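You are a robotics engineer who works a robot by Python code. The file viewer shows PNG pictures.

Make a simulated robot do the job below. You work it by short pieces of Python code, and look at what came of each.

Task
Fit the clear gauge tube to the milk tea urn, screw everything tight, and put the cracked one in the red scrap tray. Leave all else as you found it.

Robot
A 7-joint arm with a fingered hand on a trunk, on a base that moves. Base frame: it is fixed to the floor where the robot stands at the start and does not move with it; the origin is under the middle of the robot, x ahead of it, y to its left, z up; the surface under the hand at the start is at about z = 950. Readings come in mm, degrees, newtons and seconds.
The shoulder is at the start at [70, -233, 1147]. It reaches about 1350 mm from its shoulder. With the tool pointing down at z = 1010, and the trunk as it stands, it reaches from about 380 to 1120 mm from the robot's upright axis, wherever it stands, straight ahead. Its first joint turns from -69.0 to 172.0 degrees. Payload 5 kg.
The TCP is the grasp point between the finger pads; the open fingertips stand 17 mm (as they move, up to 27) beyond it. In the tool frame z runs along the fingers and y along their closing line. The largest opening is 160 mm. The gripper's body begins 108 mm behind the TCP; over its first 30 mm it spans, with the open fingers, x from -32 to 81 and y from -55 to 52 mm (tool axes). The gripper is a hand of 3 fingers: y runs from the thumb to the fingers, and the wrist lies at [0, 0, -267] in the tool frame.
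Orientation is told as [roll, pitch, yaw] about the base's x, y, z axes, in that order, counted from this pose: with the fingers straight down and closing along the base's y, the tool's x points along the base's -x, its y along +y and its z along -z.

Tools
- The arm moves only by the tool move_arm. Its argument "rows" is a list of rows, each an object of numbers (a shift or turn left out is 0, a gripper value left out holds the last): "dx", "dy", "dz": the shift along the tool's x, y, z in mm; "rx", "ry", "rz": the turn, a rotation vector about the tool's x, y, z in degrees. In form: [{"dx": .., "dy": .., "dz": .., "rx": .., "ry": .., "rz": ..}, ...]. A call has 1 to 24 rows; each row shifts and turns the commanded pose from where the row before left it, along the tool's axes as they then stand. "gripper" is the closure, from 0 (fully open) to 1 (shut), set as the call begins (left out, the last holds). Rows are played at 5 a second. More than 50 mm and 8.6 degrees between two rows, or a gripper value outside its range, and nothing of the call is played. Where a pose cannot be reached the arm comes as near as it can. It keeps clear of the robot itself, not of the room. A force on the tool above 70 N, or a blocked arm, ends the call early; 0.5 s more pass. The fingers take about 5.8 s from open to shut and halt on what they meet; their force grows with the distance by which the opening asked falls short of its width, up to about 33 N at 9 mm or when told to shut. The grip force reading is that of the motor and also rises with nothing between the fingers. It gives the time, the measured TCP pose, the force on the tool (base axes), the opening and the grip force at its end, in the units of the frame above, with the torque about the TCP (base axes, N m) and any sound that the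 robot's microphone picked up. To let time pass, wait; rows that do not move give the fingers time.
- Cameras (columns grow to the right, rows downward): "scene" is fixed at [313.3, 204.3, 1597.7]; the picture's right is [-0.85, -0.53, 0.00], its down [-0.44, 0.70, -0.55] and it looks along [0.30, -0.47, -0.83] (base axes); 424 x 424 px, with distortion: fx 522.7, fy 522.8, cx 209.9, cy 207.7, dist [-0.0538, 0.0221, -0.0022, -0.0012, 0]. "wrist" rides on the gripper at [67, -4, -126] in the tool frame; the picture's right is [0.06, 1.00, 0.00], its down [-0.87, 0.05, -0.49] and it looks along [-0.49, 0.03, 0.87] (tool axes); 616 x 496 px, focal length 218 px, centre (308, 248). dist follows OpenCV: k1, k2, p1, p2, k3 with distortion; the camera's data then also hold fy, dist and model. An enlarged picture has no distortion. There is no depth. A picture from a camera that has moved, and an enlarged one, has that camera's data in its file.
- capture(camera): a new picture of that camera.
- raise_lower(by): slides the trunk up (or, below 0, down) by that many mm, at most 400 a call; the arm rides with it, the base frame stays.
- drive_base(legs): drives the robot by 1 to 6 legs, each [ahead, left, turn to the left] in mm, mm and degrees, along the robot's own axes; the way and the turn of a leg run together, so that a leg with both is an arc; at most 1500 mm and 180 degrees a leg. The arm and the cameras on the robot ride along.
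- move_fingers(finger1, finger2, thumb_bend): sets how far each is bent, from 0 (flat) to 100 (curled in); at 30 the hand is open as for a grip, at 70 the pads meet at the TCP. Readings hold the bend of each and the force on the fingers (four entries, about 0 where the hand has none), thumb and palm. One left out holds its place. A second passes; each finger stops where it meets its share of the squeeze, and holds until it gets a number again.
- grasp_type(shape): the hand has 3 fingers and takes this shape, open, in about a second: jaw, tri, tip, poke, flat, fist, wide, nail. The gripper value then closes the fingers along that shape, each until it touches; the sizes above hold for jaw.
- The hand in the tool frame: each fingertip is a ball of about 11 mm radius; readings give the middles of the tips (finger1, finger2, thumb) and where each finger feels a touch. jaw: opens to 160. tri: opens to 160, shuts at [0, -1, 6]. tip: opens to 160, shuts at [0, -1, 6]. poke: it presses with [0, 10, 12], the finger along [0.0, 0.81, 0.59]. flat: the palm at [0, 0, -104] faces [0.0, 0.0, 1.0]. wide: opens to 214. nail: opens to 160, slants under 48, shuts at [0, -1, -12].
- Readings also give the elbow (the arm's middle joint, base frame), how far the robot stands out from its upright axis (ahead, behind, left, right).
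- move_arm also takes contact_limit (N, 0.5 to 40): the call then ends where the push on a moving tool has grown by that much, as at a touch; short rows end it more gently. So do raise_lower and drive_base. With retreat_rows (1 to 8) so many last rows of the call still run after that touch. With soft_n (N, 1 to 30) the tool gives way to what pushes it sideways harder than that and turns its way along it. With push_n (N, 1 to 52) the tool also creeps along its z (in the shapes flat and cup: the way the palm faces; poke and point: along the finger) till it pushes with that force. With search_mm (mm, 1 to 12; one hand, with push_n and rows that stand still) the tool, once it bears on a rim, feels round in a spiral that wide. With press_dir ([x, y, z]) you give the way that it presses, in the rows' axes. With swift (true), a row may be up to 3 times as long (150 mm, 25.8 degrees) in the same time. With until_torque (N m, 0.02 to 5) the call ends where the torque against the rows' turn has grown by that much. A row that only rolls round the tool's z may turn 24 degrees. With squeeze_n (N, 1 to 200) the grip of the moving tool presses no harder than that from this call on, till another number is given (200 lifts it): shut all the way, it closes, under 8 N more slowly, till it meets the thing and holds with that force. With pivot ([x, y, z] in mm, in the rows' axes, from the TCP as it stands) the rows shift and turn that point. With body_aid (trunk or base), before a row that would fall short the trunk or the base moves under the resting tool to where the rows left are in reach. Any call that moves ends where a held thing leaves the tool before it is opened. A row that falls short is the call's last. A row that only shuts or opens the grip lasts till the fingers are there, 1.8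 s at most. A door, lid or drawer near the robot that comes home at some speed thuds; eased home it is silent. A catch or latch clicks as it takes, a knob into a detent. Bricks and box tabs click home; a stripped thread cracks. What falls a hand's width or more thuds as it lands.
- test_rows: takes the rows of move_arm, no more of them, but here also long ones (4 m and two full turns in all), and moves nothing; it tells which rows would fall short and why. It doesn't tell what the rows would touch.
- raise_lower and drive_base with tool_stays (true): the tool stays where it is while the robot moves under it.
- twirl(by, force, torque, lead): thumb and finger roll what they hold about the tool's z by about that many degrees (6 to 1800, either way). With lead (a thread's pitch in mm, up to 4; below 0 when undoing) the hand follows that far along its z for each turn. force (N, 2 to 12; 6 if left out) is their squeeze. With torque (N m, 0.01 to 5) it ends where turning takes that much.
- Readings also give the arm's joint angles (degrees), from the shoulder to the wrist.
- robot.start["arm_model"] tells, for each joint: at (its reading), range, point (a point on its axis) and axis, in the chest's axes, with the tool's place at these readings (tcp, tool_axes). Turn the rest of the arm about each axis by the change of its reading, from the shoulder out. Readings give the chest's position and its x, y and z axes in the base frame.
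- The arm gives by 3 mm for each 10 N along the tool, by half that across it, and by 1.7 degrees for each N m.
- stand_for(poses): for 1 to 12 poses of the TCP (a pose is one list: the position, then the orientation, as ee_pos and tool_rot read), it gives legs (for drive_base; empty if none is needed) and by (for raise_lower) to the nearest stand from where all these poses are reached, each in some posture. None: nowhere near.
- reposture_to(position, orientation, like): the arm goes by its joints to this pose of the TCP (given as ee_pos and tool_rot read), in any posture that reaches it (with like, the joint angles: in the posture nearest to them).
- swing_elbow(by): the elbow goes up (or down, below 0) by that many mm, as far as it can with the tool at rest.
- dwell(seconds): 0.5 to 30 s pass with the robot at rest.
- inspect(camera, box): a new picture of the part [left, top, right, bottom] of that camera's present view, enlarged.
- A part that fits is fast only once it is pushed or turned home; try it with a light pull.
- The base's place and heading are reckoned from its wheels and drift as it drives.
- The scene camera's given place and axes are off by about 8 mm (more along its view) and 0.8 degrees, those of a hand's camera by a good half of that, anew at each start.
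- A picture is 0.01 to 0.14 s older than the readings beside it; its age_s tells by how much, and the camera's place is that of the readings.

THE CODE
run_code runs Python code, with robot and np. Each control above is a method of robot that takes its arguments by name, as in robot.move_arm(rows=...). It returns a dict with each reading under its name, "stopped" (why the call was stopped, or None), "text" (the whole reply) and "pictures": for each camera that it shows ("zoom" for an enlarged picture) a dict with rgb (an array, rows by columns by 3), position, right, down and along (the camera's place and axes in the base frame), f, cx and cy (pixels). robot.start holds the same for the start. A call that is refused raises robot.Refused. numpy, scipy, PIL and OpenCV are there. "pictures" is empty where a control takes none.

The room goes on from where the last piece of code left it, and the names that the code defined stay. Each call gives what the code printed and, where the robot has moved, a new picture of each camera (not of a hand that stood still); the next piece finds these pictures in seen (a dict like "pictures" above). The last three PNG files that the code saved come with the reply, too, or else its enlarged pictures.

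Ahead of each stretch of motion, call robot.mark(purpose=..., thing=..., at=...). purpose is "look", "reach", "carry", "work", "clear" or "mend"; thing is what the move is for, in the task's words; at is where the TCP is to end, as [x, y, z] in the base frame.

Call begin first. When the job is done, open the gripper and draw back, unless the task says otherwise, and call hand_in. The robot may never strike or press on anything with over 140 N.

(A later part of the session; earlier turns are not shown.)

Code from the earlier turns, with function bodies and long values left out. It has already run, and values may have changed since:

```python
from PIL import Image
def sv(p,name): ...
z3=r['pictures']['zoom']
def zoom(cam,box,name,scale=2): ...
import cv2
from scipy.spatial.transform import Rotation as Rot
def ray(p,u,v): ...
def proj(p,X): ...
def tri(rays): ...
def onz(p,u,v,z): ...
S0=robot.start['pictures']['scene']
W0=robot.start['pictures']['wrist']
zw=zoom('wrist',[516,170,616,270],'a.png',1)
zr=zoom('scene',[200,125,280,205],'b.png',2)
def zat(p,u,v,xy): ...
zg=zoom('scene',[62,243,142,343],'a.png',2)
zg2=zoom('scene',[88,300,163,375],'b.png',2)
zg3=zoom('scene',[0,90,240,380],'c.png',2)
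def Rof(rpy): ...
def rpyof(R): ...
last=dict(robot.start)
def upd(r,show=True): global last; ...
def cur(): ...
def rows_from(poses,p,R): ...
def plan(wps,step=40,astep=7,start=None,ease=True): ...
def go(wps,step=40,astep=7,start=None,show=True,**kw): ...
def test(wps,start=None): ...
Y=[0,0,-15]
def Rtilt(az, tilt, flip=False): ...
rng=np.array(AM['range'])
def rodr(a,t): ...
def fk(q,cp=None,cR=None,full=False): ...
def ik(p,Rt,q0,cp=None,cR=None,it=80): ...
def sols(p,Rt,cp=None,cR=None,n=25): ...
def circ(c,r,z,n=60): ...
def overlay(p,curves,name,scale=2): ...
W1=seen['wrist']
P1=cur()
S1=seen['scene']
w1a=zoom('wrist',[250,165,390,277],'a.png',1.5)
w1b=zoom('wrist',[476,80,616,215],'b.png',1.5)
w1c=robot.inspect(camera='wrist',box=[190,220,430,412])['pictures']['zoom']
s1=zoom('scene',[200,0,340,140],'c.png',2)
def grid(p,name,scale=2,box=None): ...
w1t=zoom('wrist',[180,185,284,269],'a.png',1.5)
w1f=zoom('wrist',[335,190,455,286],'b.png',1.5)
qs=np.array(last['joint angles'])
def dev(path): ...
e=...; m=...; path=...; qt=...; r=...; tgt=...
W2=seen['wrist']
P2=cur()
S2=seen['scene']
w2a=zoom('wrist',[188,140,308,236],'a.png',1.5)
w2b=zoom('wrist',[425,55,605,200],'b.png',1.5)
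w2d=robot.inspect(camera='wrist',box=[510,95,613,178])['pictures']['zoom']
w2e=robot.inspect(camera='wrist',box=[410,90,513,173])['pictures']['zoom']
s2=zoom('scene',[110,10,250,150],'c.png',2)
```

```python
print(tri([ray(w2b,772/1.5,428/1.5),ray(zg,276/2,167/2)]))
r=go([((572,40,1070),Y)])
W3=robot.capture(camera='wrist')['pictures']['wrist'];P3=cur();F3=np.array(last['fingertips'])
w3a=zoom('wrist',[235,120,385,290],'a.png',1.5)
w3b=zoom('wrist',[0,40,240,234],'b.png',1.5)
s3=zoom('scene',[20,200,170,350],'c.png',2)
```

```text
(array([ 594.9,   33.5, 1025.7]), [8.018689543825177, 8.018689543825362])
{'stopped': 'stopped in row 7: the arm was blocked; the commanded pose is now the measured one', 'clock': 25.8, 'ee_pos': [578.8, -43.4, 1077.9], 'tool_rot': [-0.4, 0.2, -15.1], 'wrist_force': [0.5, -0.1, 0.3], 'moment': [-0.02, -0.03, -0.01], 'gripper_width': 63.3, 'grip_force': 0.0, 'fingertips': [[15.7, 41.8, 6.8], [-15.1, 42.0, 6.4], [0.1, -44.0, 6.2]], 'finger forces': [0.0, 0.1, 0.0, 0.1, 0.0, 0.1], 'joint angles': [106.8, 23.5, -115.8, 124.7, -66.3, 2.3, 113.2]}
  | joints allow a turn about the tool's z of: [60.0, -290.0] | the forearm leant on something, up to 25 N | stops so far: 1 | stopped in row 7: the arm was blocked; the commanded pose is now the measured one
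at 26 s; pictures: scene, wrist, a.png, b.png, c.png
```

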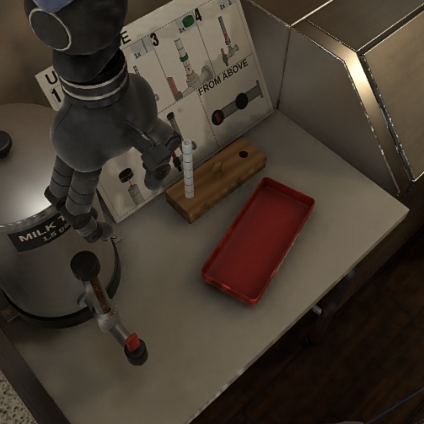

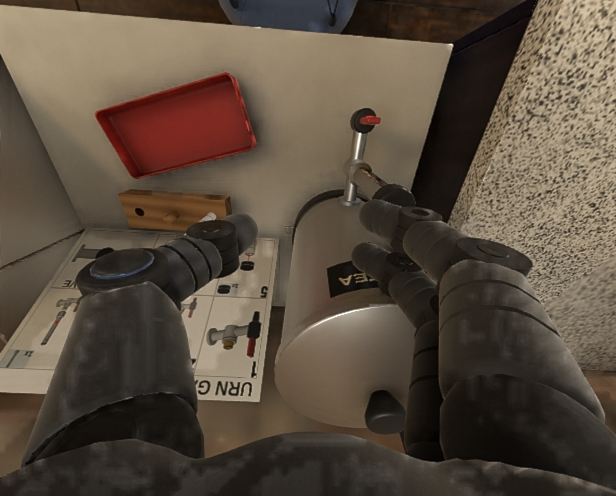

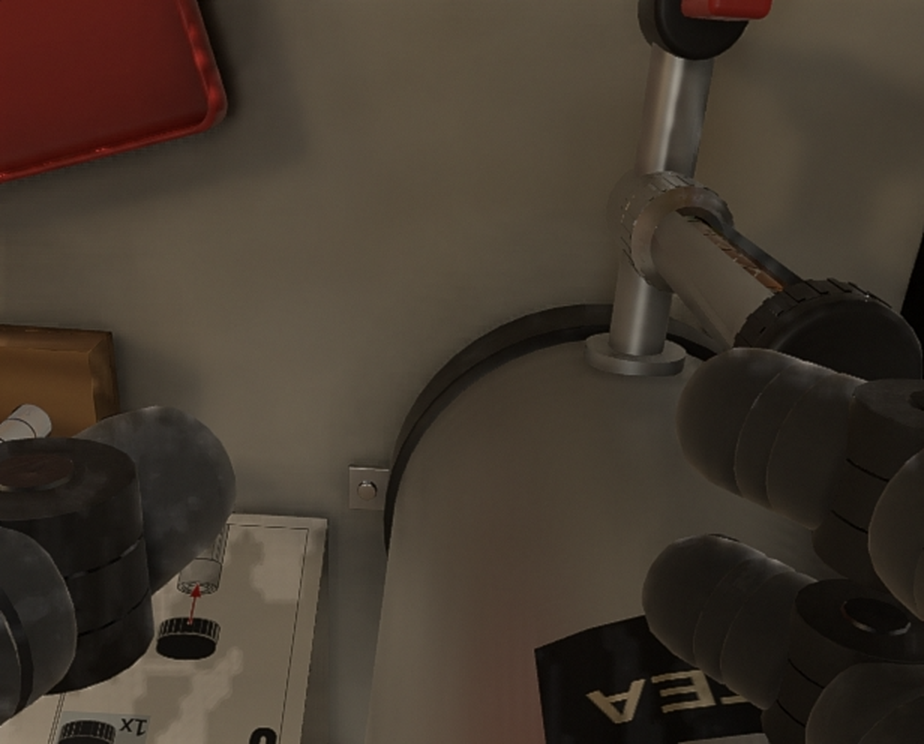

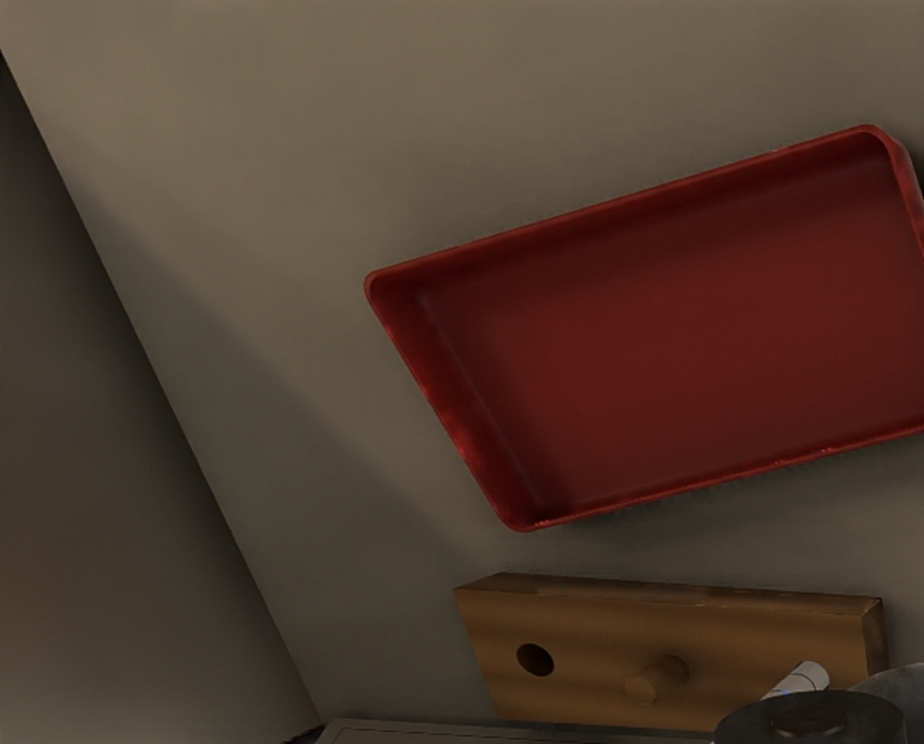

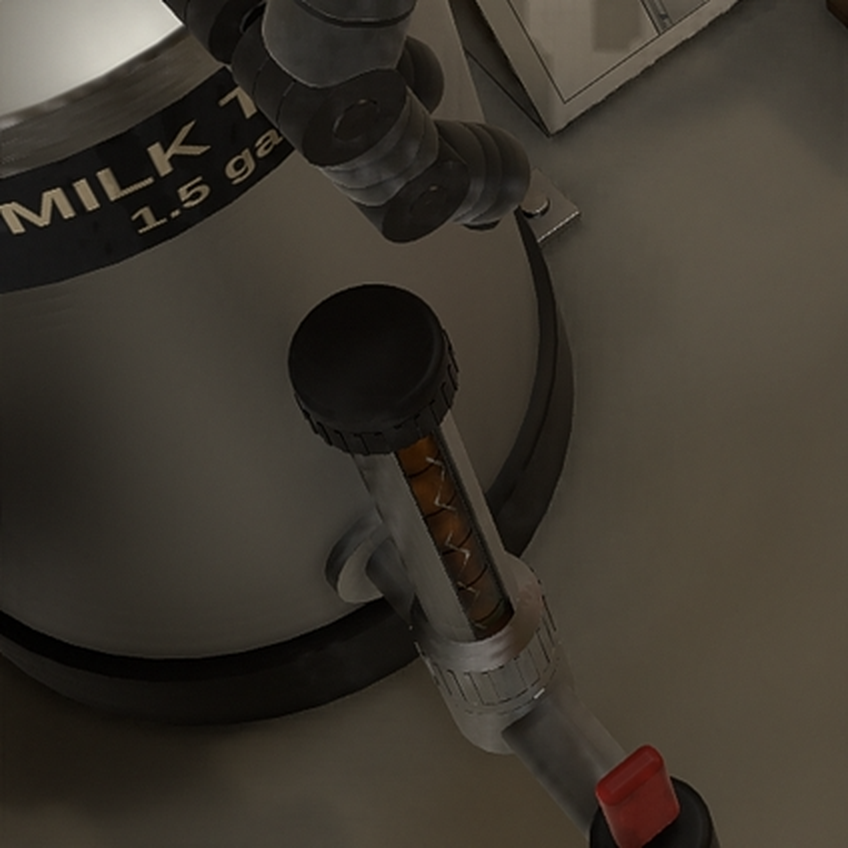

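```python
print(last['text'])
qb=np.array(last['joint angles']);x,R,pts,_=fk(qb,None,None,True);print(x,pts)
PB=pts.copy()
for nme,(u,v) in dict(a=(280,306),b=(450,44),c=(0,6)).items(): print(nme,onz(W3,u,v,768))
print(onz(W2,365,288,768),onz(W2,350,288,768))
def bright(p,name,g=0.6,scale=1.5):
    im=(255*(p['rgb']/255.)**g).astype(np.uint8);im=Image.fromarray(im);im.resize((int(im.width*scale),int(im.height*scale)),Image.LANCZOS).save(name)
bright(W3,'a.png');bright(W2,'b.png');bright(W0,'c.png')
```

```text
clock: 25.8
ee_pos: [578.8, -43.4, 1077.9]
tool_rot: [-0.4, 0.2, -15.1]
wrist_force: [0.5, -0.1, 0.3]
moment: [-0.02, -0.03, -0.01]
gripper_width: 63.3
grip_force: 0.0
shape: tip
bend: [54.0, 54.0, 54.0]
finger forces: [0.0, 0.1, 0.0, 0.1, 0.0, 0.1]
fingertips: [[15.7, 41.8, 6.8], [-15.1, 42.0, 6.4], [0.1, -44.0, 6.2]]
joint angles: [106.8, 23.5, -115.8, 124.7, -66.3, 2.3, 113.2]
elbow: [582.5, -423.5, 1614.6]
joints allow a turn about the tool's z of: [60.0, -290.0]
the forearm leant on something, up to 25 N
trunk travel left (down, up): [-867.0, 73.0]
robot x, y, heading: [-1.9, 3.0, 0.1]
stands out: [667.0, 280.0, 280.0, 522.0]
chest position: [7.9, -6.3, 1476.1]
chest axes: [[1.0, 0.0001, -0.0048], [-0.0001, 1.0, 0.004], [0.0048, -0.004, 1.0]]
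stops so far: 1
stopped in row 7: the arm was blocked; the commanded pose is now the measured one
[ 578.1  -38.4 1079.9] [[  75.2 -144.2 1476.8]
 [  75.2 -232.2 1477. ]
 [ 223.2 -299.2 1521.4]
 [ 586.3 -424.7 1613.3]
 [ 574.8  -35.5 1440.8]
 [ 578.4  -35.8 1346.7]
 [ 578.4  -36.4 1291.7]]
a [ 912.8 -189.2  768. ]
b [450.4 198.2 768. ]
c [ 281. -430.  768.]
[ 938.7 -110.   768. ] [ 930.6 -149.6  768. ]
at 26 s; pictures: a.png, b.png, c.png
```

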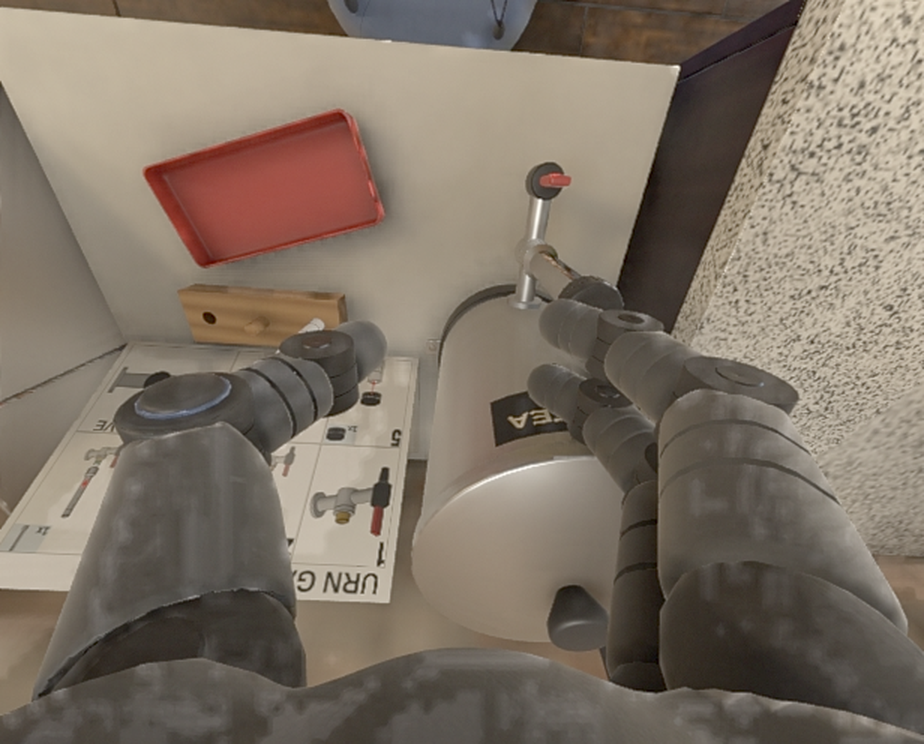

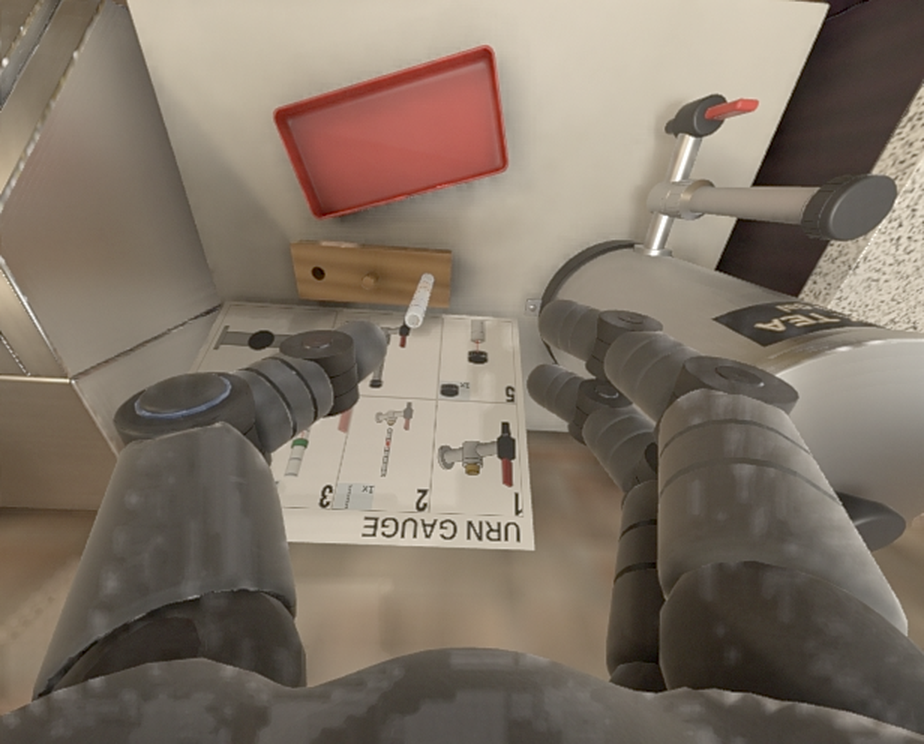

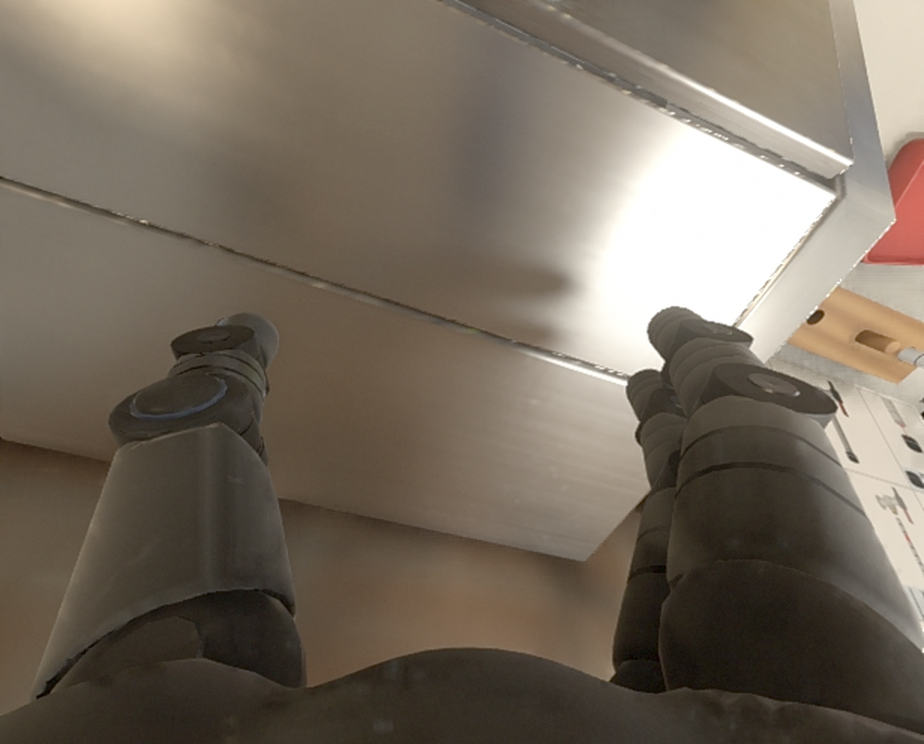

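```python
S3=seen['scene'] if 'scene' in seen else robot.capture(camera='scene')['pictures']['scene']
def g(p): return cv2.GaussianBlur(p['rgb'].astype(np.float32).mean(2),(0,0),1.2)+3
ims=[]
for S in (S1,S2,S3):
    q=g(S)/g(S0); print(np.percentile(q,[5,50,95])*100); ims.append(np.clip((q-0.5)/0.8*255,0,255).astype(np.uint8))
ims.append(np.clip((g(S0)-40)*2.2,0,255).astype(np.uint8))
Image.fromarray(np.vstack([np.hstack(ims[:2]),np.hstack(ims[2:])])).save('a.png')
def stretch(p,name,lo,hi,scale=2):
    im=np.clip((p['rgb'].astype(float)-lo)/(hi-lo)*255,0,255).astype(np.uint8);im=Image.fromarray(im);im.resize((int(im.width*scale),int(im.height*scale)),Image.LANCZOS).save(name)
stretch(S0,'b.png',20,150,2.2); stretch(W1,'c.png',80,230,1.6)
```

```text
[ 73.3  99.8 105.4]
[ 39.8  90.5 102.9]
[ 29.9  75.6 102.4]
at 26 s; pictures: a.png, b.png, c.png
```

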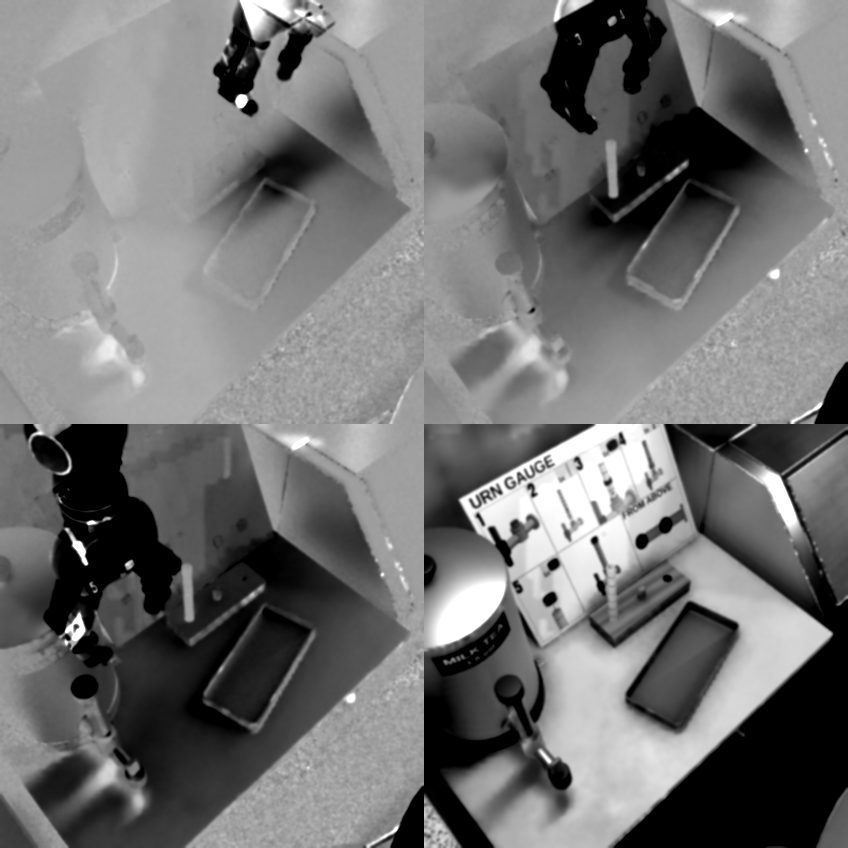

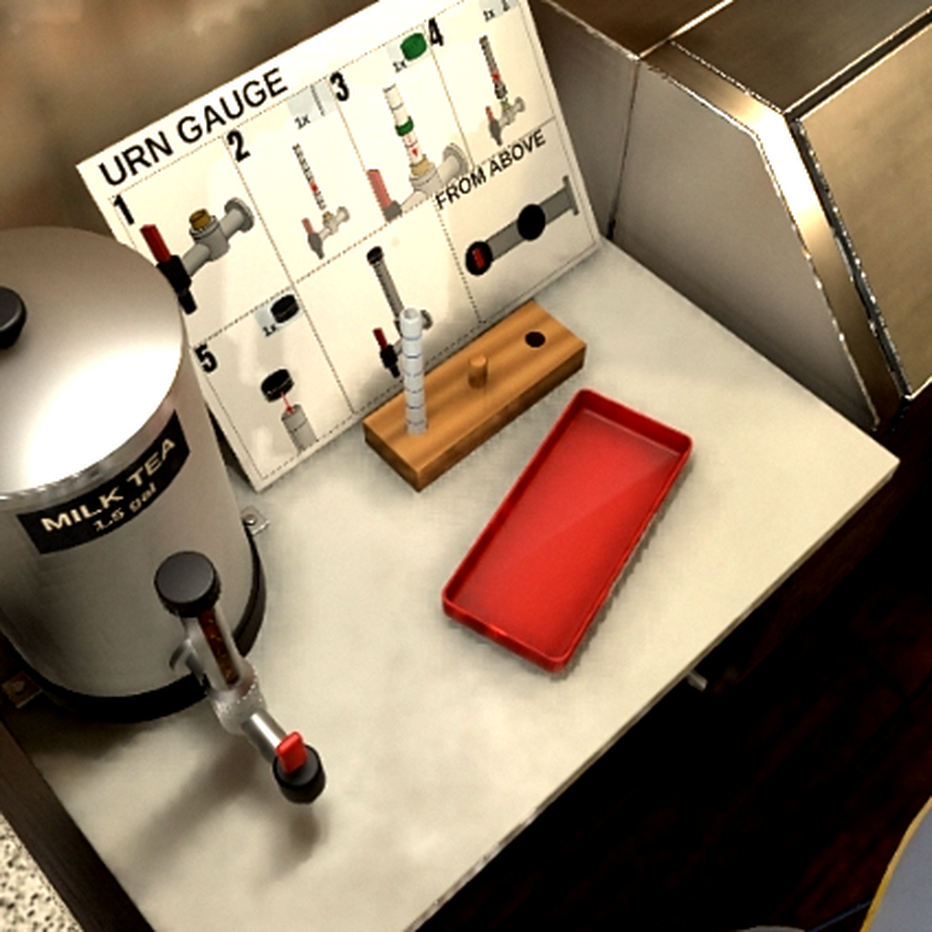

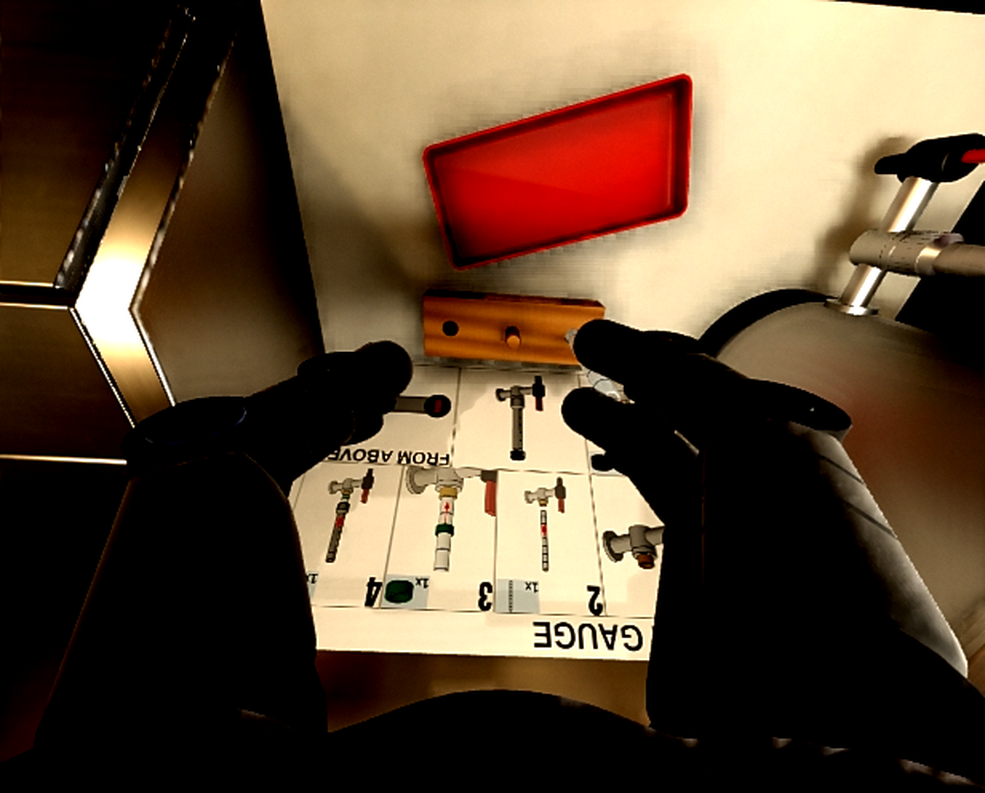

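```python
from scipy.optimize import least_squares
LAMP=np.array([575,-180.])
def lampclear(pts,Rl=150,zl=1560):
    seg=np.vstack([np.linspace(pts[i],pts[i+1],15) for i in (2,3,4)])
    dr=np.maximum(np.linalg.norm(seg[:,:2]-LAMP,axis=1)-Rl,0);dz=np.maximum(zl-seg[:,2],0)
    return np.hypot(dr,dz).min()-55
def ik_e(p,Rt,q0,ez,cp=None,it=60):
    q=np.array(q0,float)
    for k in range(it):
        x,R,pts,axs=fk(q,cp,None,True)
        e=np.r_[(np.array(p)-x)/300,Rot.from_matrix(Rt@R.T).as_rotvec(),(ez-pts[3][2])/300]
        Je=np.r_[np.cross(axs[:3],pts[3]-pts[:3])[:,2]/300,0,0,0,0]
        J=np.vstack([np.cross(axs,x-pts).T/300,axs.T,Je])
        dq=J.T@np.linalg.solve(J@J.T+1e-5*np.eye(7),e);dq*=min(1,0.2/max(1e-9,np.abs(dq).max()));q=q+np.degrees(dq)
        if np.linalg.norm(e)<1e-5:break
    return q,np.linalg.norm(e)*300,min((q-rng[:,0]).min(),(rng[:,1]-q).min())
for tz in (1047,1147,1297,1476):
  cp=np.array([5,-6,tz]);print('chest',tz)
  for p in [(592,33,1015),(592,33,1195),(590,-100,1195),(590,-100,780)]:
    q,e,m=ik(p,Rof(Y),[120,15,-119,119,-59,20,115],cp); ez=fk(q,cp,None,True)[2][3][2]
    print('  ',p)
    for k in range(7):
        q,e,m=ik_e(p,Rof(Y),q,ez-k*80,cp);pts=fk(q,cp,None,True)[2]
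        if e<1 and m>-3 and k in(0,2,3,4,6): print('      ',q.round(),round(m),pts[3].round(),pts[4].round(),round(lampclear(pts)))
```

```text
chest 1047
   (592, 33, 1015)
       [ 143.   17. -114.  115.  -62.   43.  112.] 22 [ 415. -367. 1474.] [ 529.   25. 1351.] 58
   (592, 33, 1195)
       [ 157.   13. -119.  101.  -68.   61.   98.] 13 [ 305. -328. 1551.] [ 510.   43. 1507.] -17
   (590, -100, 1195)
       [ 161.   23. -125.  107.  -73.   59.   87.] 9 [ 270. -424. 1539.] [ 513.  -75. 1510.] -15
   (590, -100, 780)
       [ 124.   30. -121.  128.  -62.   16.  109.] 16 [ 499. -483. 1315.] [ 564. -102. 1137.] 235
       [103.  35. -93. 127. -87.  11. 106.] -3 [ 541. -525. 1155.] [ 572. -100. 1139.] 357
chest 1147
   (592, 33, 1015)
       [ 135.   17. -115.  119.  -60.   32.  116.] 24 [ 471. -365. 1522.] [ 543.   23. 1361.] 6
   (592, 33, 1195)
       [ 149.   17. -115.  110.  -64.   51.  107.] 20 [ 368. -358. 1610.] [ 519.   30. 1521.] -55
   (590, -100, 1195)
       [ 152.   28. -120.  116.  -69.   49.   97.] 15 [ 328. -464. 1592.] [ 519.  -90. 1523.] -46
   (590, -100, 780)
       [ 114.   29. -122.  127.  -62.    5.  108.] 17 [ 543. -478. 1333.] [ 581. -100. 1140.] 215
       [ 93.  35. -95. 125. -86.   0. 105.] -2 [ 553. -523. 1173.] [ 589. -100. 1141.] 346
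chest 1297
   (592, 33, 1015)
       [ 122.   16. -118.  121.  -59.   17.  118.] 23 [ 550. -349. 1571.] [ 565.   27. 1372.] -51
       [102.  21. -94. 120. -84.  10. 114.] 0 [ 600. -393. 1411.] [ 576.   30. 1374.] 100
   (592, 33, 1195)
       [ 137.   17. -115.  118.  -60.   35.  115.] 24 [ 454. -366. 1689.] [ 538.   23. 1539.] -55
   (590, -100, 1195)
       [ 140.   30. -119.  124.  -65.   34.  106.] 19 [ 410. -486. 1669.] [ 537. -101. 1540.] -55
   (590, -100, 780)
       [  97.   29. -122.  120.  -62.   -8.  102.] 22 [ 578. -475. 1341.] [ 603. -101. 1140.] 200
       [ 76.  35. -93. 119. -85. -15.  99.] -1 [ 541. -520. 1181.] [ 615. -103. 1138.] 316
chest 1476
   (592, 33, 1015)
       [ 103.   14. -120.  117.  -60.    0.  114.] 24 [ 614. -337. 1586.] [ 592.   33. 1376.] -55
       [ 85.  20. -97. 115. -84.  -8. 110.] 0 [ 610. -389. 1426.] [ 605.   34. 1375.] 76
   (592, 33, 1195)
       [ 122.   16. -118.  121.  -59.   17.  118.] 23 [ 550. -350. 1750.] [ 565.   27. 1552.] -55
       [103.  21. -94. 120. -84.  10. 114.] 0 [ 599. -393. 1590.] [ 576.   30. 1554.] -55
   (590, -100, 1195)
       [ 123.   30. -121.  128.  -62.   14.  109.] 16 [ 506. -482. 1734.] [ 567. -101. 1553.] -55
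       [102.  35. -94. 127. -87.  10. 106.] -3 [ 543. -525. 1574.] [ 574. -100. 1555.] -55
   (590, -100, 780)
       [  77.   29. -117.  107.  -60.  -20.   90.] 24 [ 563. -474. 1344.] [ 621. -108. 1135.] 158
       [ 53.  33. -82. 104. -84. -33.  82.] 0 [ 467. -506. 1184.] [ 637. -120. 1126.] 255
at 26 s; pictures: none, as the robot has not moved
```

```python
poses=[((592,33,1015),Rof(Y)),((592,33,1130),Rof(Y)),((592,33,1195),Rof(Y)),((560,-70,1195),Rof(Y)),((560,-70,780),Rof(Y)),((592,33,865),Rtilt(165,30,True)),((592,33,1045),Rtilt(165,30,True)),((592,33,865),Rtilt(210,32,True)),((592,33,1045),Rtilt(210,32,True)),((630,-250,900),Rof(Y)),((480,-250,785),Rof(Y))]
for b in [(0,0),(-150,0),(-100,150),(-100,250),(-200,250)]:
  for tz in (850,950,1050,1150):
    cp=np.array([5+b[0],-6+b[1],tz]);o=[]
    for p,R in poses:
        q,e,m=ik(p,R,[135,20,-119,119,-59,20,95],cp,it=50);pts=fk(q,cp,None,True)[2]
        o.append('%d/%d'%(m if e<1 else -99,lampclear(pts)))
    print(b,tz,o)
```

```text
(0, 0) 850 ['11/163', '0/115', '-99/114', '-99/127', '18/302', '16/196', '6/188', '12/301', '17/195', '7/262', '6/376']
(0, 0) 950 ['19/111', '10/59', '4/38', '0/17', '14/253', '13/106', '12/119', '6/236', '17/166', '10/240', '1/352']
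(0, 0) 1050 ['22/56', '18/8', '13/-18', '9/-13', '13/214', '11/44', '16/42', '4/173', '10/118', '12/219', '0/326']
(0, 0) 1150 ['24/4', '22/-43', '20/-55', '16/-44', '14/193', '11/18', '12/-32', '4/142', '6/60', '14/201', '1/309']
(-150, 0) 850 ['12/192', '-99/143', '-99/118', '-99/98', '18/318', '17/264', '13/220', '25/328', '21/193', '8/262', '10/368']
(-150, 0) 950 ['18/141', '10/96', '-99/65', '1/29', '20/279', '18/189', '15/169', '24/292', '23/176', '11/238', '13/349']
(-150, 0) 1050 ['20/92', '17/44', '14/28', '12/-3', '21/244', '19/122', '17/111', '22/258', '25/147', '13/217', '15/331']
(-150, 0) 1150 ['22/45', '20/-3', '18/-17', '15/-34', '21/219', '18/78', '19/51', '22/239', '23/114', '15/199', '16/315']
(-100, 150) 850 ['9/184', '-99/135', '-99/203', '-99/199', '12/335', '14/275', '8/221', '18/347', '15/194', '0/267', '0/373']
(-100, 150) 950 ['13/139', '9/88', '1/62', '0/21', '14/299', '16/196', '12/174', '14/322', '18/181', '4/246', '2/362']
(-100, 150) 1050 ['16/93', '13/41', '10/25', '5/-5', '16/266', '13/123', '14/115', '11/294', '17/166', '7/227', '5/349']
(-100, 150) 1150 ['18/48', '16/-3', '14/-17', '9/-30', '18/239', '13/78', '15/50', '11/276', '13/141', '9/209', '9/336']
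(-100, 250) 850 ['5/191', '-99/149', '-99/277', '-99/279', '7/352', '11/312', '6/231', '16/349', '11/194', '-99/261', '-99/363']
(-100, 250) 950 ['9/152', '4/97', '-99/66', '-99/21', '10/323', '13/248', '8/194', '14/339', '14/182', '0/253', '-99/364']
(-100, 250) 1050 ['12/111', '8/55', '5/39', '0/-3', '12/292', '11/181', '11/146', '11/326', '17/171', '3/235', '-99/357']
(-100, 250) 1150 ['14/71', '11/14', '9/0', '4/-25', '14/265', '11/132', '13/90', '12/311', '13/159', '6/217', '4/346']
(-200, 250) 850 ['1/208', '-99/245', '-99/296', '-99/283', '8/355', '12/333', '8/236', '19/348', '15/191', '-99/266', '-99/371']
(-200, 250) 950 ['8/168', '-99/118', '-99/141', '-99/43', '11/326', '14/285', '11/207', '22/339', '17/180', '1/254', '1/362']
(-200, 250) 1050 ['11/130', '8/77', '3/61', '0/3', '13/297', '16/236', '13/170', '25/330', '20/169', '5/232', '5/351']
(-200, 250) 1150 ['14/92', '11/38', '9/28', '5/-19', '16/269', '17/196', '15/127', '25/317', '23/160', '8/212', '9/339']
at 26 s; pictures: none, as the robot has not moved
```

```python
robot.mark(purpose='mend',thing='forearm clear of what hangs over the counter',at=[560,-120,990])
r=go([((560,-120,1060),Y)],step=25)
if not r['stopped']:
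    r=upd(robot.raise_lower(by=-75));print(r['elbow'],r['chest position'])
if not r['stopped']:
    r=upd(robot.raise_lower(by=-400,tool_stays=True));print(r['elbow'],r['chest position'])
print(r['robot x, y, heading'],r['chest axes'])
```

```text
{'stopped': None, 'clock': 27.1, 'ee_pos': [561.6, -120.5, 1058.7], 'tool_rot': [0.3, 0.0, -15.0], 'wrist_force': [0.1, -0.5, -0.1], 'moment': [0.01, 0.02, 0.02], 'gripper_width': 63.3, 'grip_force': 0.1, 'fingertips': [[15.7, 41.8, 6.8], [-15.1, 42.0, 6.4], [0.1, -44.0, 6.2]], 'finger forces': [0.0, 0.0, 0.0, 0.0, 0.1, 0.0], 'joint angles': [106.8, 32.0, -119.4, 129.6, -65.5, -1.9, 108.6]}
  | joints allow a turn about the tool's z of: [60.0, -280.0] | the forearm leant on something, up to 8 N | stops so far: 1
{'stopped': None, 'clock': 28.6, 'ee_pos': [560.2, -120.0, 983.8], 'tool_rot': [0.2, 0.0, -15.0], 'wrist_force': [0.0, 1.0, 0.7], 'moment': [0.01, 0.03, -0.01], 'gripper_width': 63.3, 'grip_force': 0.0, 'fingertips': [[15.7, 41.8, 6.8], [-15.1, 42.0, 6.4], [0.1, -44.0, 6.2]], 'finger forces': [0.1, 0.0, 0.1, 0.1, 0.0, 0.0], 'joint angles': [106.7, 32.0, -119.3, 129.6, -65.6, -1.9, 108.6]}
  | stops so far: 1
[547.6, -505.7, 1525.9] [5.4, -4.3, 1400.8]
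{'stopped': None, 'clock': 35.0, 'ee_pos': [559.9, -120.4, 984.1], 'tool_rot': [0.2, 0.0, -15.0], 'wrist_force': [-0.4, 0.6, 0.1], 'moment': [-0.02, 0.01, -0.03], 'gripper_width': 63.3, 'grip_force': 0.2, 'fingertips': [[15.7, 41.8, 6.8], [-15.1, 42.0, 6.4], [0.1, -44.0, 6.2]], 'finger forces': [0.1, 0.0, 0.0, 0.0, 0.0, 0.0], 'joint angles': [138.3, 35.1, -104.2, 123.4, -80.6, 40.1, 101.7]}
  | stops so far: 1
[393.5, -526.5, 1353.8] [3.1, -3.9, 1001.7]
[-1.9, 3.1, 0.1] [[1.0, 0.0, -0.0035], [0.0, 1.0, 0.0035], [0.0035, -0.0035, 1.0]]
at 35 s; pictures: scene, wrist
```

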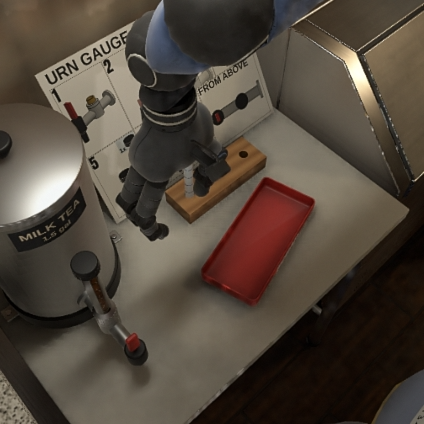

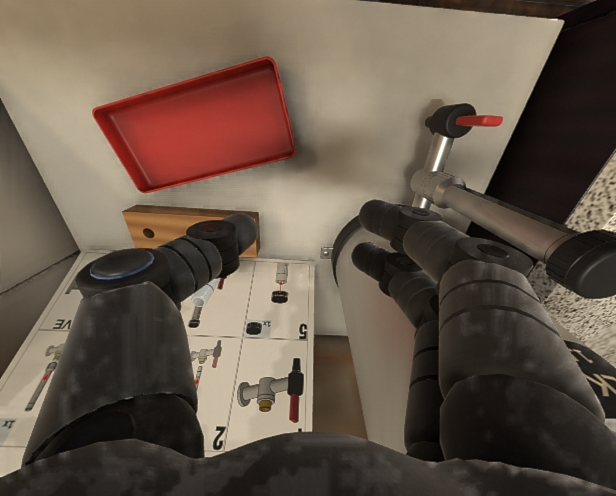

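```python
def Z(cam,box):
    z=robot.inspect(camera=cam,box=[int(b) for b in box])['pictures']['zoom']; z['cam']=cam; z['P']=cur(); return z
W4=seen['wrist'];P4=cur();S4=seen['scene']
w4a=Z('wrist',[110,185,350,378]); w4b=Z('wrist',[395,90,535,203]); w4c=Z('wrist',[496,210,616,307]); s4=Z('scene',[100,110,240,250])
_,ps=plan([((555,-85,1065),Y),((560,42,1072),Y)],30)
_=test([((555,-85,1065),Y),((560,42,1072),Y),((592,33,1015),Y),((592,33,1190),Y)])
robot.mark(purpose='reach',thing='gauge cap',at=[592,33,1020])
r=go([((555,-85,1065),Y),((560,42,1072),Y)],step=25);print(r['elbow'])
W5=robot.capture(camera='wrist')['pictures']['wrist'];P5=cur()
w5a=Z('wrist',[235,130,385,275]);s5=Z('scene',[0,170,160,330]);w5b=Z('wrist',[0,60,280,286])
grid(w4a,'a.png',1.5);grid(w5a,'b.png',1.5);grid(s5,'c.png',2)
```

```text
every row is in reach
fingertips at the last pose, as now bent (base frame): [[589.0, 78.0, 1183.0], [618.0, 70.0, 1183.0], [581.0, -9.0, 1185.0]]
{'stopped': None, 'clock': 37.6, 'ee_pos': [559.5, 42.4, 1071.4], 'tool_rot': [0.0, -0.2, -15.2], 'wrist_force': [0.5, -0.2, 0.1], 'moment': [-0.03, 0.0, 0.01], 'gripper_width': 63.3, 'grip_force': 0.2, 'fingertips': [[15.7, 41.8, 6.8], [-15.1, 42.0, 6.4], [0.1, -44.0, 6.2]], 'finger forces': [0.1, 0.1, 0.0, 0.1, 0.0, 0.0], 'joint angles': [147.2, 17.4, -107.0, 110.3, -71.4, 51.1, 108.3]}
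  | joints allow a turn about the tool's z of: [60.0, -290.0] | stops so far: 1
[375.1, -369.0, 1456.5]
at 38 s; pictures: scene, wrist, a.png, b.png, c.png
```

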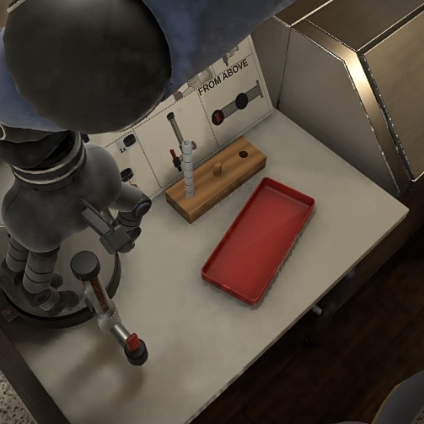

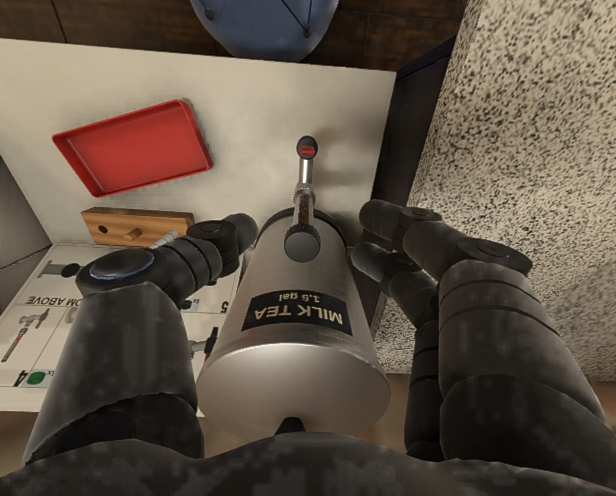

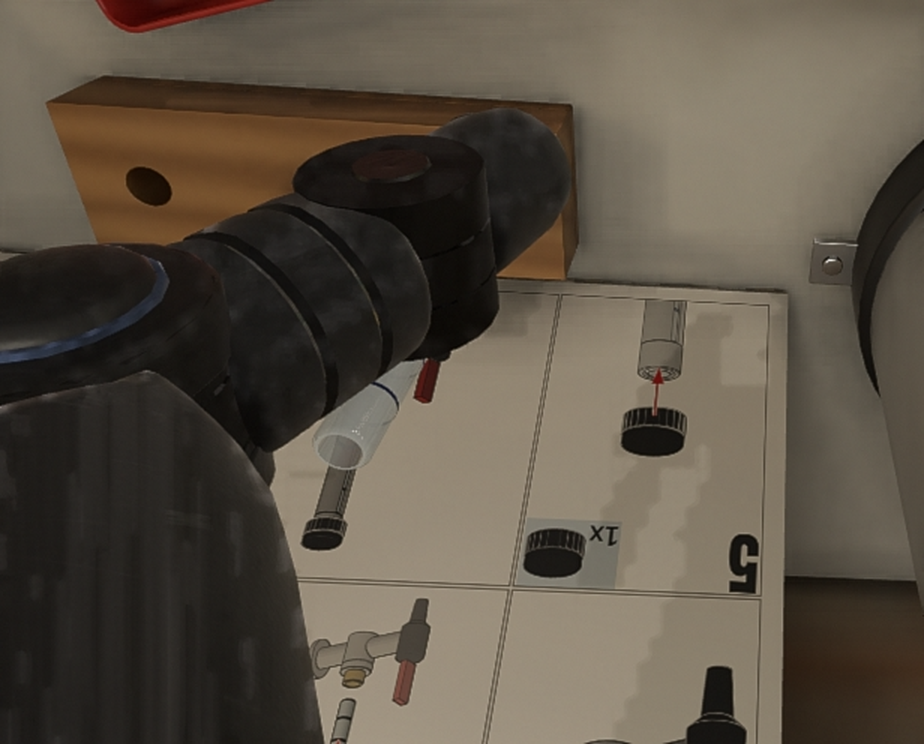

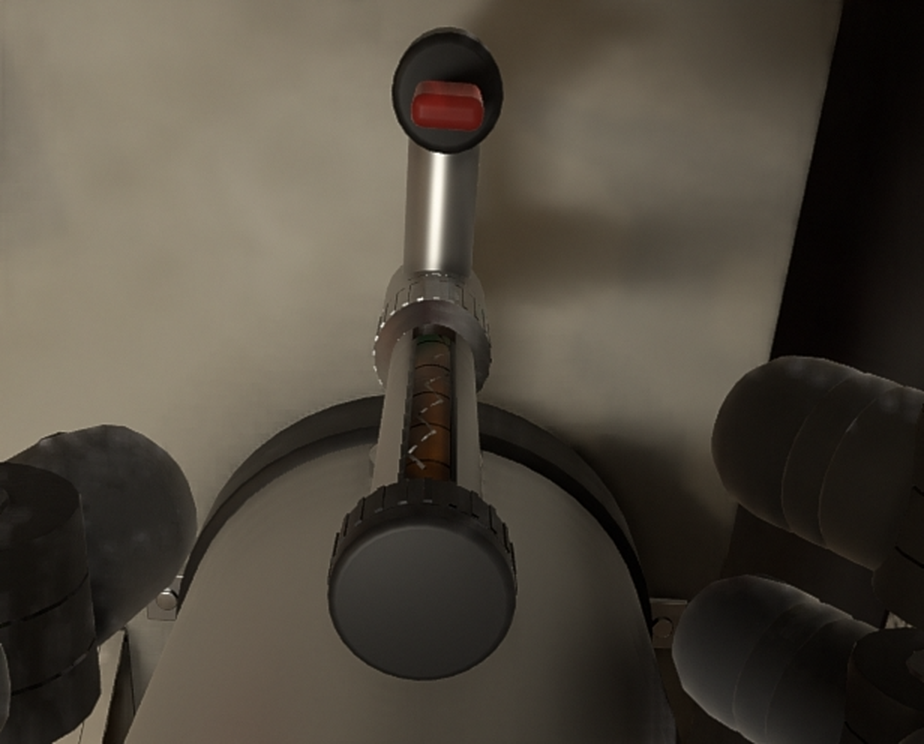

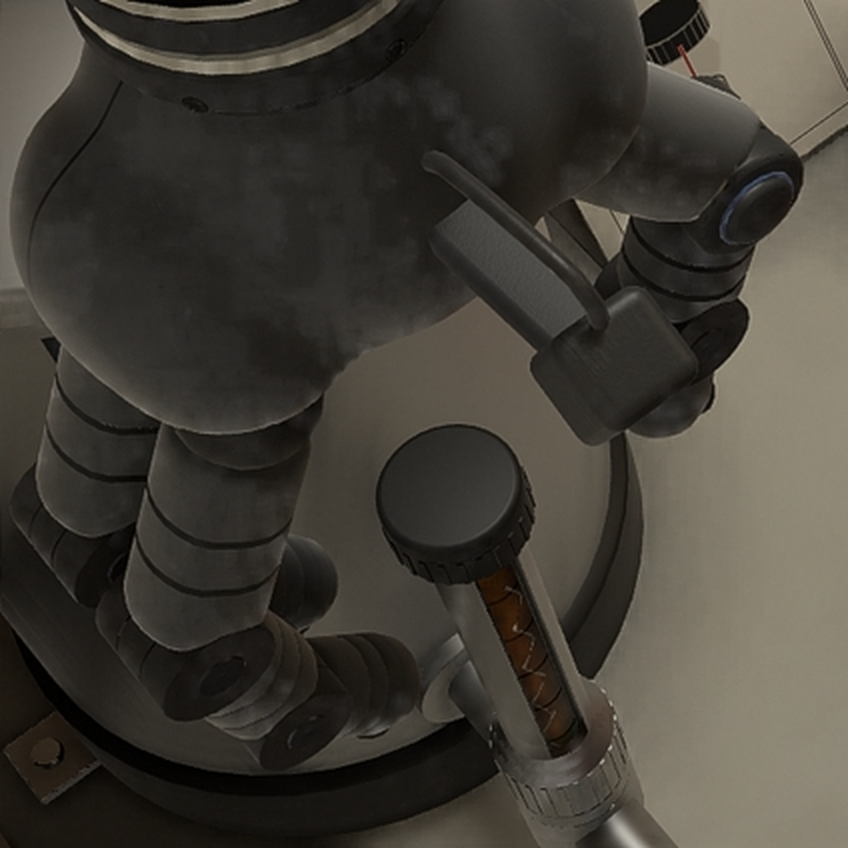

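```python
P0=(np.array(robot.start['ee_pos']),Rof(robot.start['tool_rot']))
for z,P in [(zw,P0),(W0,P0),(W1,P1),(w1a,P1),(w1b,P1),(w1c,P1),(w1t,P1),(w1f,P1),(W2,P2),(w2a,P2),(w2b,P2),(w2d,P2),(w2e,P2),(W3,P3),(w3a,P3),(w3b,P3),(W4,P4),(W5,P5)]: z['cam']='wrist';z['P']=P
for z,P in [(S0,P0),(z3,P0),(zr,P0),(zg,P0),(zg2,P0),(zg3,P0),(s1,P1),(s2,P2),(s3,P3)]: z['cam']='scene';z['P']=P
OBS={
'hole':[(zw,257,206,1),(zr,459,311,2),(w1a,209,269,1.5),(w2a,186,327,1.5),(w3b,535,660,1.5),(w4a,149,186,1.5)],
'peg':[(zw,513,303,1),(zr,184,411,2),(w1a,469,325,1.5),(w2a,437,377,1.5),(w3b,641,686,1.5)],
'c1':[(zw,529,428,1),(z3,36,270,1),(w2a,857,504,1.5),(w4a,565,280,1.5)],
'c2':[(z3,124,350,1),(w1a,850,184,1.5),(w2a,870,229,1.5),(w3b,862,616,1.5)],
'c3':[(zr,707,337,2),(w1a,96,134,1.5),(w2a,39,172,1.5),(w3b,453,589,1.5),(w4a,46,102,1.5)],
'c4':[(zr,445,122,2),(w1a,104,381,1.5),(w2a,91,456,1.5)],
'c3b':[(zr,691,446,2),(w1a,117,107,1.5),(w2a,101,154,1.5),(w3b,501,573,1.5),(w4a,104,76,1.5)],
'c2b':[(z3,125,385,1),(w1a,817,153,1.5),(w2a,873,207,1.5),(w3b,882,597,1.5),(w4a,572,104,1.5)],
'tube':[(z3,112,99,1),(s2,466,804,2),(w2a,673,568,1.5),(w4a,339,451,1.5)],
'cap':[(zg,276,165,2),(w2b,770,428,1.5),(w5a,421,600,1.5)],
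'handle':[(zg2,490,420,2),(w2b,380,76,1.5),(w5a,447,112,1.5)],
'boltR':[(w3a,367,490,1.5),(w4a,832,266,1.5),(w5a,166,600,1.5),(zg3,368,424,2)],
'boltL':[(w5a,664,630,1.5),(s5,46,751,2)],
'card':[(w3a,327,519,1.5),(w4a,788,293,1.5),(s3,553,134,2)]}
HOBS={'f1d':[(w1f,657,175,1.5),(s1,297,657,2),(s2,306,692,2),(s3,429,203,2),(s5,305,735,2)],
'f1m':[(s1,290,541,2),(s2,262,571,2),(s3,356,119,2),(s5,224,677,2),(W1,493,249,1)],
'thd':[(w1t,282,380,1.5),(s1,577,385,2),(s2,653,388,2)]}
KOBS=[((0.1,-44,6.2),w1t,545,390,1.5),((15.7,41.8,6.8),w1f,318,208,1.5),((-15.1,42,6.4),w1f,244,520,1.5),((0.1,-44,6.2),s1,504,453,2),((0.1,-44,6.2),s2,591,460,2)]
CAL=np.zeros(12)
def cor(p,c=None):
    c=CAL if c is None else c
    d=c[:6] if p['cam']=='scene' else c[6:12]
    A=np.stack([p['right'],p['down'],p['along']],1);B=A@Rot.from_rotvec(d[3:],degrees=True).as_matrix()
    q=dict(p);q['position']=np.array(p['position'])+A@d[:3];q['right'],q['down'],q['along']=B.T;return q
def px(u,v,s): return (u+0.5)/s-0.5,(v+0.5)/s-0.5
def rres(p,u,v,s,X,c):
    q=cor(p,c);uv=proj(q,X)[0];dep=np.dot(X-q['position'],q['along']);return (uv-px(u,v,s))/q['f']*dep
def bundle():
    global CAL,PTS
    wn=list(OBS);hn=list(HOBS)
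    x0=np.r_[CAL,np.concatenate([tri([ray(cor(p),*px(u,v,s)) for p,u,v,s in OBS[k]])[0] for k in wn]),np.tile([25,0,-20.],len(hn))]
    def f(x,show=False):
        c=x[:12];r=[c[:3]/[6,6,10],c[3:6]/0.6,c[6:9]/3,c[9:]/0.35]
        for i,k in enumerate(wn):
            X=x[12+3*i:15+3*i];e=[rres(p,u,v,s,X,c) for p,u,v,s in OBS[k]];r+=[a/0.6 for a in e]
            if show: print(k,X,np.linalg.norm(e,axis=1))
        for i,k in enumerate(hn):
            j=12+3*len(wn)+3*i;X=x[j:j+3];e=[rres(p,u,v,s,p['P'][0]+p['P'][1]@X,c) for p,u,v,s in HOBS[k]];r+=[a/0.6 for a in e]
            if show: print(k,X,np.linalg.norm(e,axis=1))
        for X,p,u,v,s in KOBS:
            e=rres(p,u,v,s,p['P'][0]+p['P'][1]@np.array(X),c);r.append(e/0.8)
            if show: print('tip',e)
        return np.concatenate(r)
    so=least_squares(f,x0,loss='soft_l1');CAL=so.x[:12];print(np.round(CAL,2).tolist());f(so.x,True)
    PTS={k:so.x[12+3*i:15+3*i] for i,k in enumerate(wn)}
    print('sd',np.sqrt(np.diag(np.linalg.inv(so.jac.T@so.jac)))[:18])
bundle()
```

```text
[12.68, 7.51, 11.07, 0.1, -0.33, 0.1, -0.44, -0.38, 4.14, -0.95, 0.05, 0.01]
hole [ 599.9 -386.4  795. ] [0.3 0.2 0.6 0.7 0.7 0.7]
peg [ 617.6 -318.9  825.1] [0.1 0.4 0.6 0.1 1.5]
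c1 [ 677.9 -231.6  796.1] [0.4 0.4 0.5 0.5]
c2 [ 610.8 -213.7  795.8] [0.7 0.2 0.6 0.9]
c3 [ 558.9 -406.6  792.9] [0.2 0.4 0.8 0.8 0.4]
c4 [ 625.6 -424.8  794.5] [0.1 0.3 0.4]
c3b [ 559.6 -406.4  760.2] [0.3 0.5 0.8 1.2 0.7]
c2b [ 611.4 -213.8  762.1] [0.3 0.2 0.4 0.4 0.6]
tube [ 634.4 -250.6  940.6] [0.3 0.3 0.4 0.1]
cap [ 593.    30.1 1019.9] [0.7 0.8 0. ]
handle [529.7  47.5 892.2] [0.3 0.1 0.5]
boltR [ 711.1 -115.3  770.8] [0.3 0.1 0.2 0.2]
boltL [769.8  96.6 770.9] [0.3 0.3]
card [ 722.7 -138.9  770.1] [0.7 0.4 0.2]
f1d [ 27.1  58.  -13.7] [0.4 0.6 1.  0.3 1. ]
f1m [ 29.2  65.5 -55. ] [0.2 0.3 0.2 0.  0.2]
thd [ 12.  -52.9 -17.3] [0.2 0.3 0.1]
tip [0.3 0.8]
tip [-0.6 -0.7]
tip [-0.3 -0.4]
tip [ 0.5 -0.2]
tip [-1.1  0. ]
sd [1.8 2.1 1.4 0.2 0.1 0.1 0.5 0.7 1.2 0.2 0.1 0.  1.  0.9 1.1 1.  0.9 1.2]
at 38 s; pictures: none, as the robot has not moved
```

```python
def bundle():
    global CAL,PTS
    wn=list(OBS);hn=list(HOBS)
    x0=np.r_[CAL,np.concatenate([tri([ray(cor(p),*px(u,v,s)) for p,u,v,s in OBS[k]])[0] for k in wn]),np.tile([25,0,-20.],len(hn))]
    def f(x,show=False):
        c=x[:12];r=[c[:3]/[7,7,12],c[3:6]/0.7,c[6:9]/3,c[9:]/0.45];D={}
        for i,k in enumerate(wn):
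            X=D[k]=x[12+3*i:15+3*i];e=[rres(p,u,v,s,X,c) for p,u,v,s in OBS[k]];r+=[a/0.6 for a in e]
            if show: print(k,X,np.linalg.norm(e,axis=1))
        zz=np.array([D[k][2] for k in('hole','c1','c2','c3','c4')]);r.append((zz-zz.mean())/0.1)
        r.append(np.r_[(D['c3']-D['c3b'])[:2],(D['c2']-D['c2b'])[:2],D['c3b'][2]-D['c2b'][2],D['boltL'][2]-D['boltR'][2]]/0.1)
        for i,k in enumerate(hn):
            j=12+3*len(wn)+3*i;X=x[j:j+3];e=[rres(p,u,v,s,p['P'][0]+p['P'][1]@X,c) for p,u,v,s in HOBS[k]];r+=[a/0.6 for a in e]
            if show: print(k,X,np.linalg.norm(e,axis=1))
        for X,p,u,v,s in KOBS:
            e=rres(p,u,v,s,p['P'][0]+p['P'][1]@np.array(X),c);r.append(e/0.8)
            if show: print('tip',e)
        return np.concatenate(r)
    so=least_squares(f,x0,loss='soft_l1');CAL=so.x[:12];print(np.round(CAL,2).tolist());f(so.x,True)
    PTS={k:so.x[12+3*i:15+3*i] for i,k in enumerate(wn)}
bundle()
G=PTS['cap'][:2];zc=PTS['cap'][2]
cs=[circ(G,17,zc-1.5),circ(G,17.5,zc-18),circ(G,12,zc-20),circ(G,12,zc-143),circ(G,18,zc-150),circ(G,18,zc-172),circ(G,18,zc-207)]
overlay(cor(w2b),cs,'a.png',1.5);overlay(cor(w4c),cs,'b.png',1.5);overlay(cor(zg),cs,'c.png',2)
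```

```text
[11.4, 7.38, 11.32, 0.09, -0.22, 0.03, -0.17, -0.13, 4.32, -0.85, -0.04, -0.02]
hole [ 599.6 -387.1  794.7] [0.4 0.3 0.5 1.  0.8 0.8]
peg [ 617.3 -319.5  824.4] [0.1 0.5 0.5 0.3 1.5]
c1 [ 677.8 -232.1  794.7] [0.5 0.5 0.5 0.8]
c2 [ 610.8 -214.2  794.7] [1.1 0.2 0.9 0.4]
c3 [ 558.4 -405.9  794.7] [0.4 1.  1.1 0.4 0.7]
c4 [ 625.  -425.   794.7] [0.1 0.3 0.4]
c3b [ 558.4 -405.8  761.8] [0.1 0.7 0.5 1.4 1.4]
c2b [ 610.8 -214.2  761.8] [0.3 0.2 0.3 0.5 0.8]
tube [ 634.2 -250.7  940.5] [0.3 0.2 0.5 0.2]
cap [ 593.1   30.  1019.5] [0.6 0.9 0.1]
handle [529.5  47.3 891.9] [0.3 0.1 0.5]
boltR [ 710.5 -115.6  770.7] [0.3 0.1 0.2 0.2]
boltL [769.   96.2 770.7] [0.3 0.3]
card [ 722.  -139.2  770.1] [0.8 0.4 0.2]
f1d [ 27.1  58.1 -13.6] [0.4 0.5 0.9 0.3 0.9]
f1m [ 29.   65.6 -54.9] [0.1 0.2 0.1 0.1 0.2]
thd [ 12.1 -52.6 -17.5] [0.2 0.4 0.2]
tip [0.2 0.8]
tip [-0.5 -0.7]
tip [-0.2 -0.4]
tip [ 0.6 -0.1]
tip [-0.9 -0. ]
at 38 s; pictures: a.png, b.png, c.png
```

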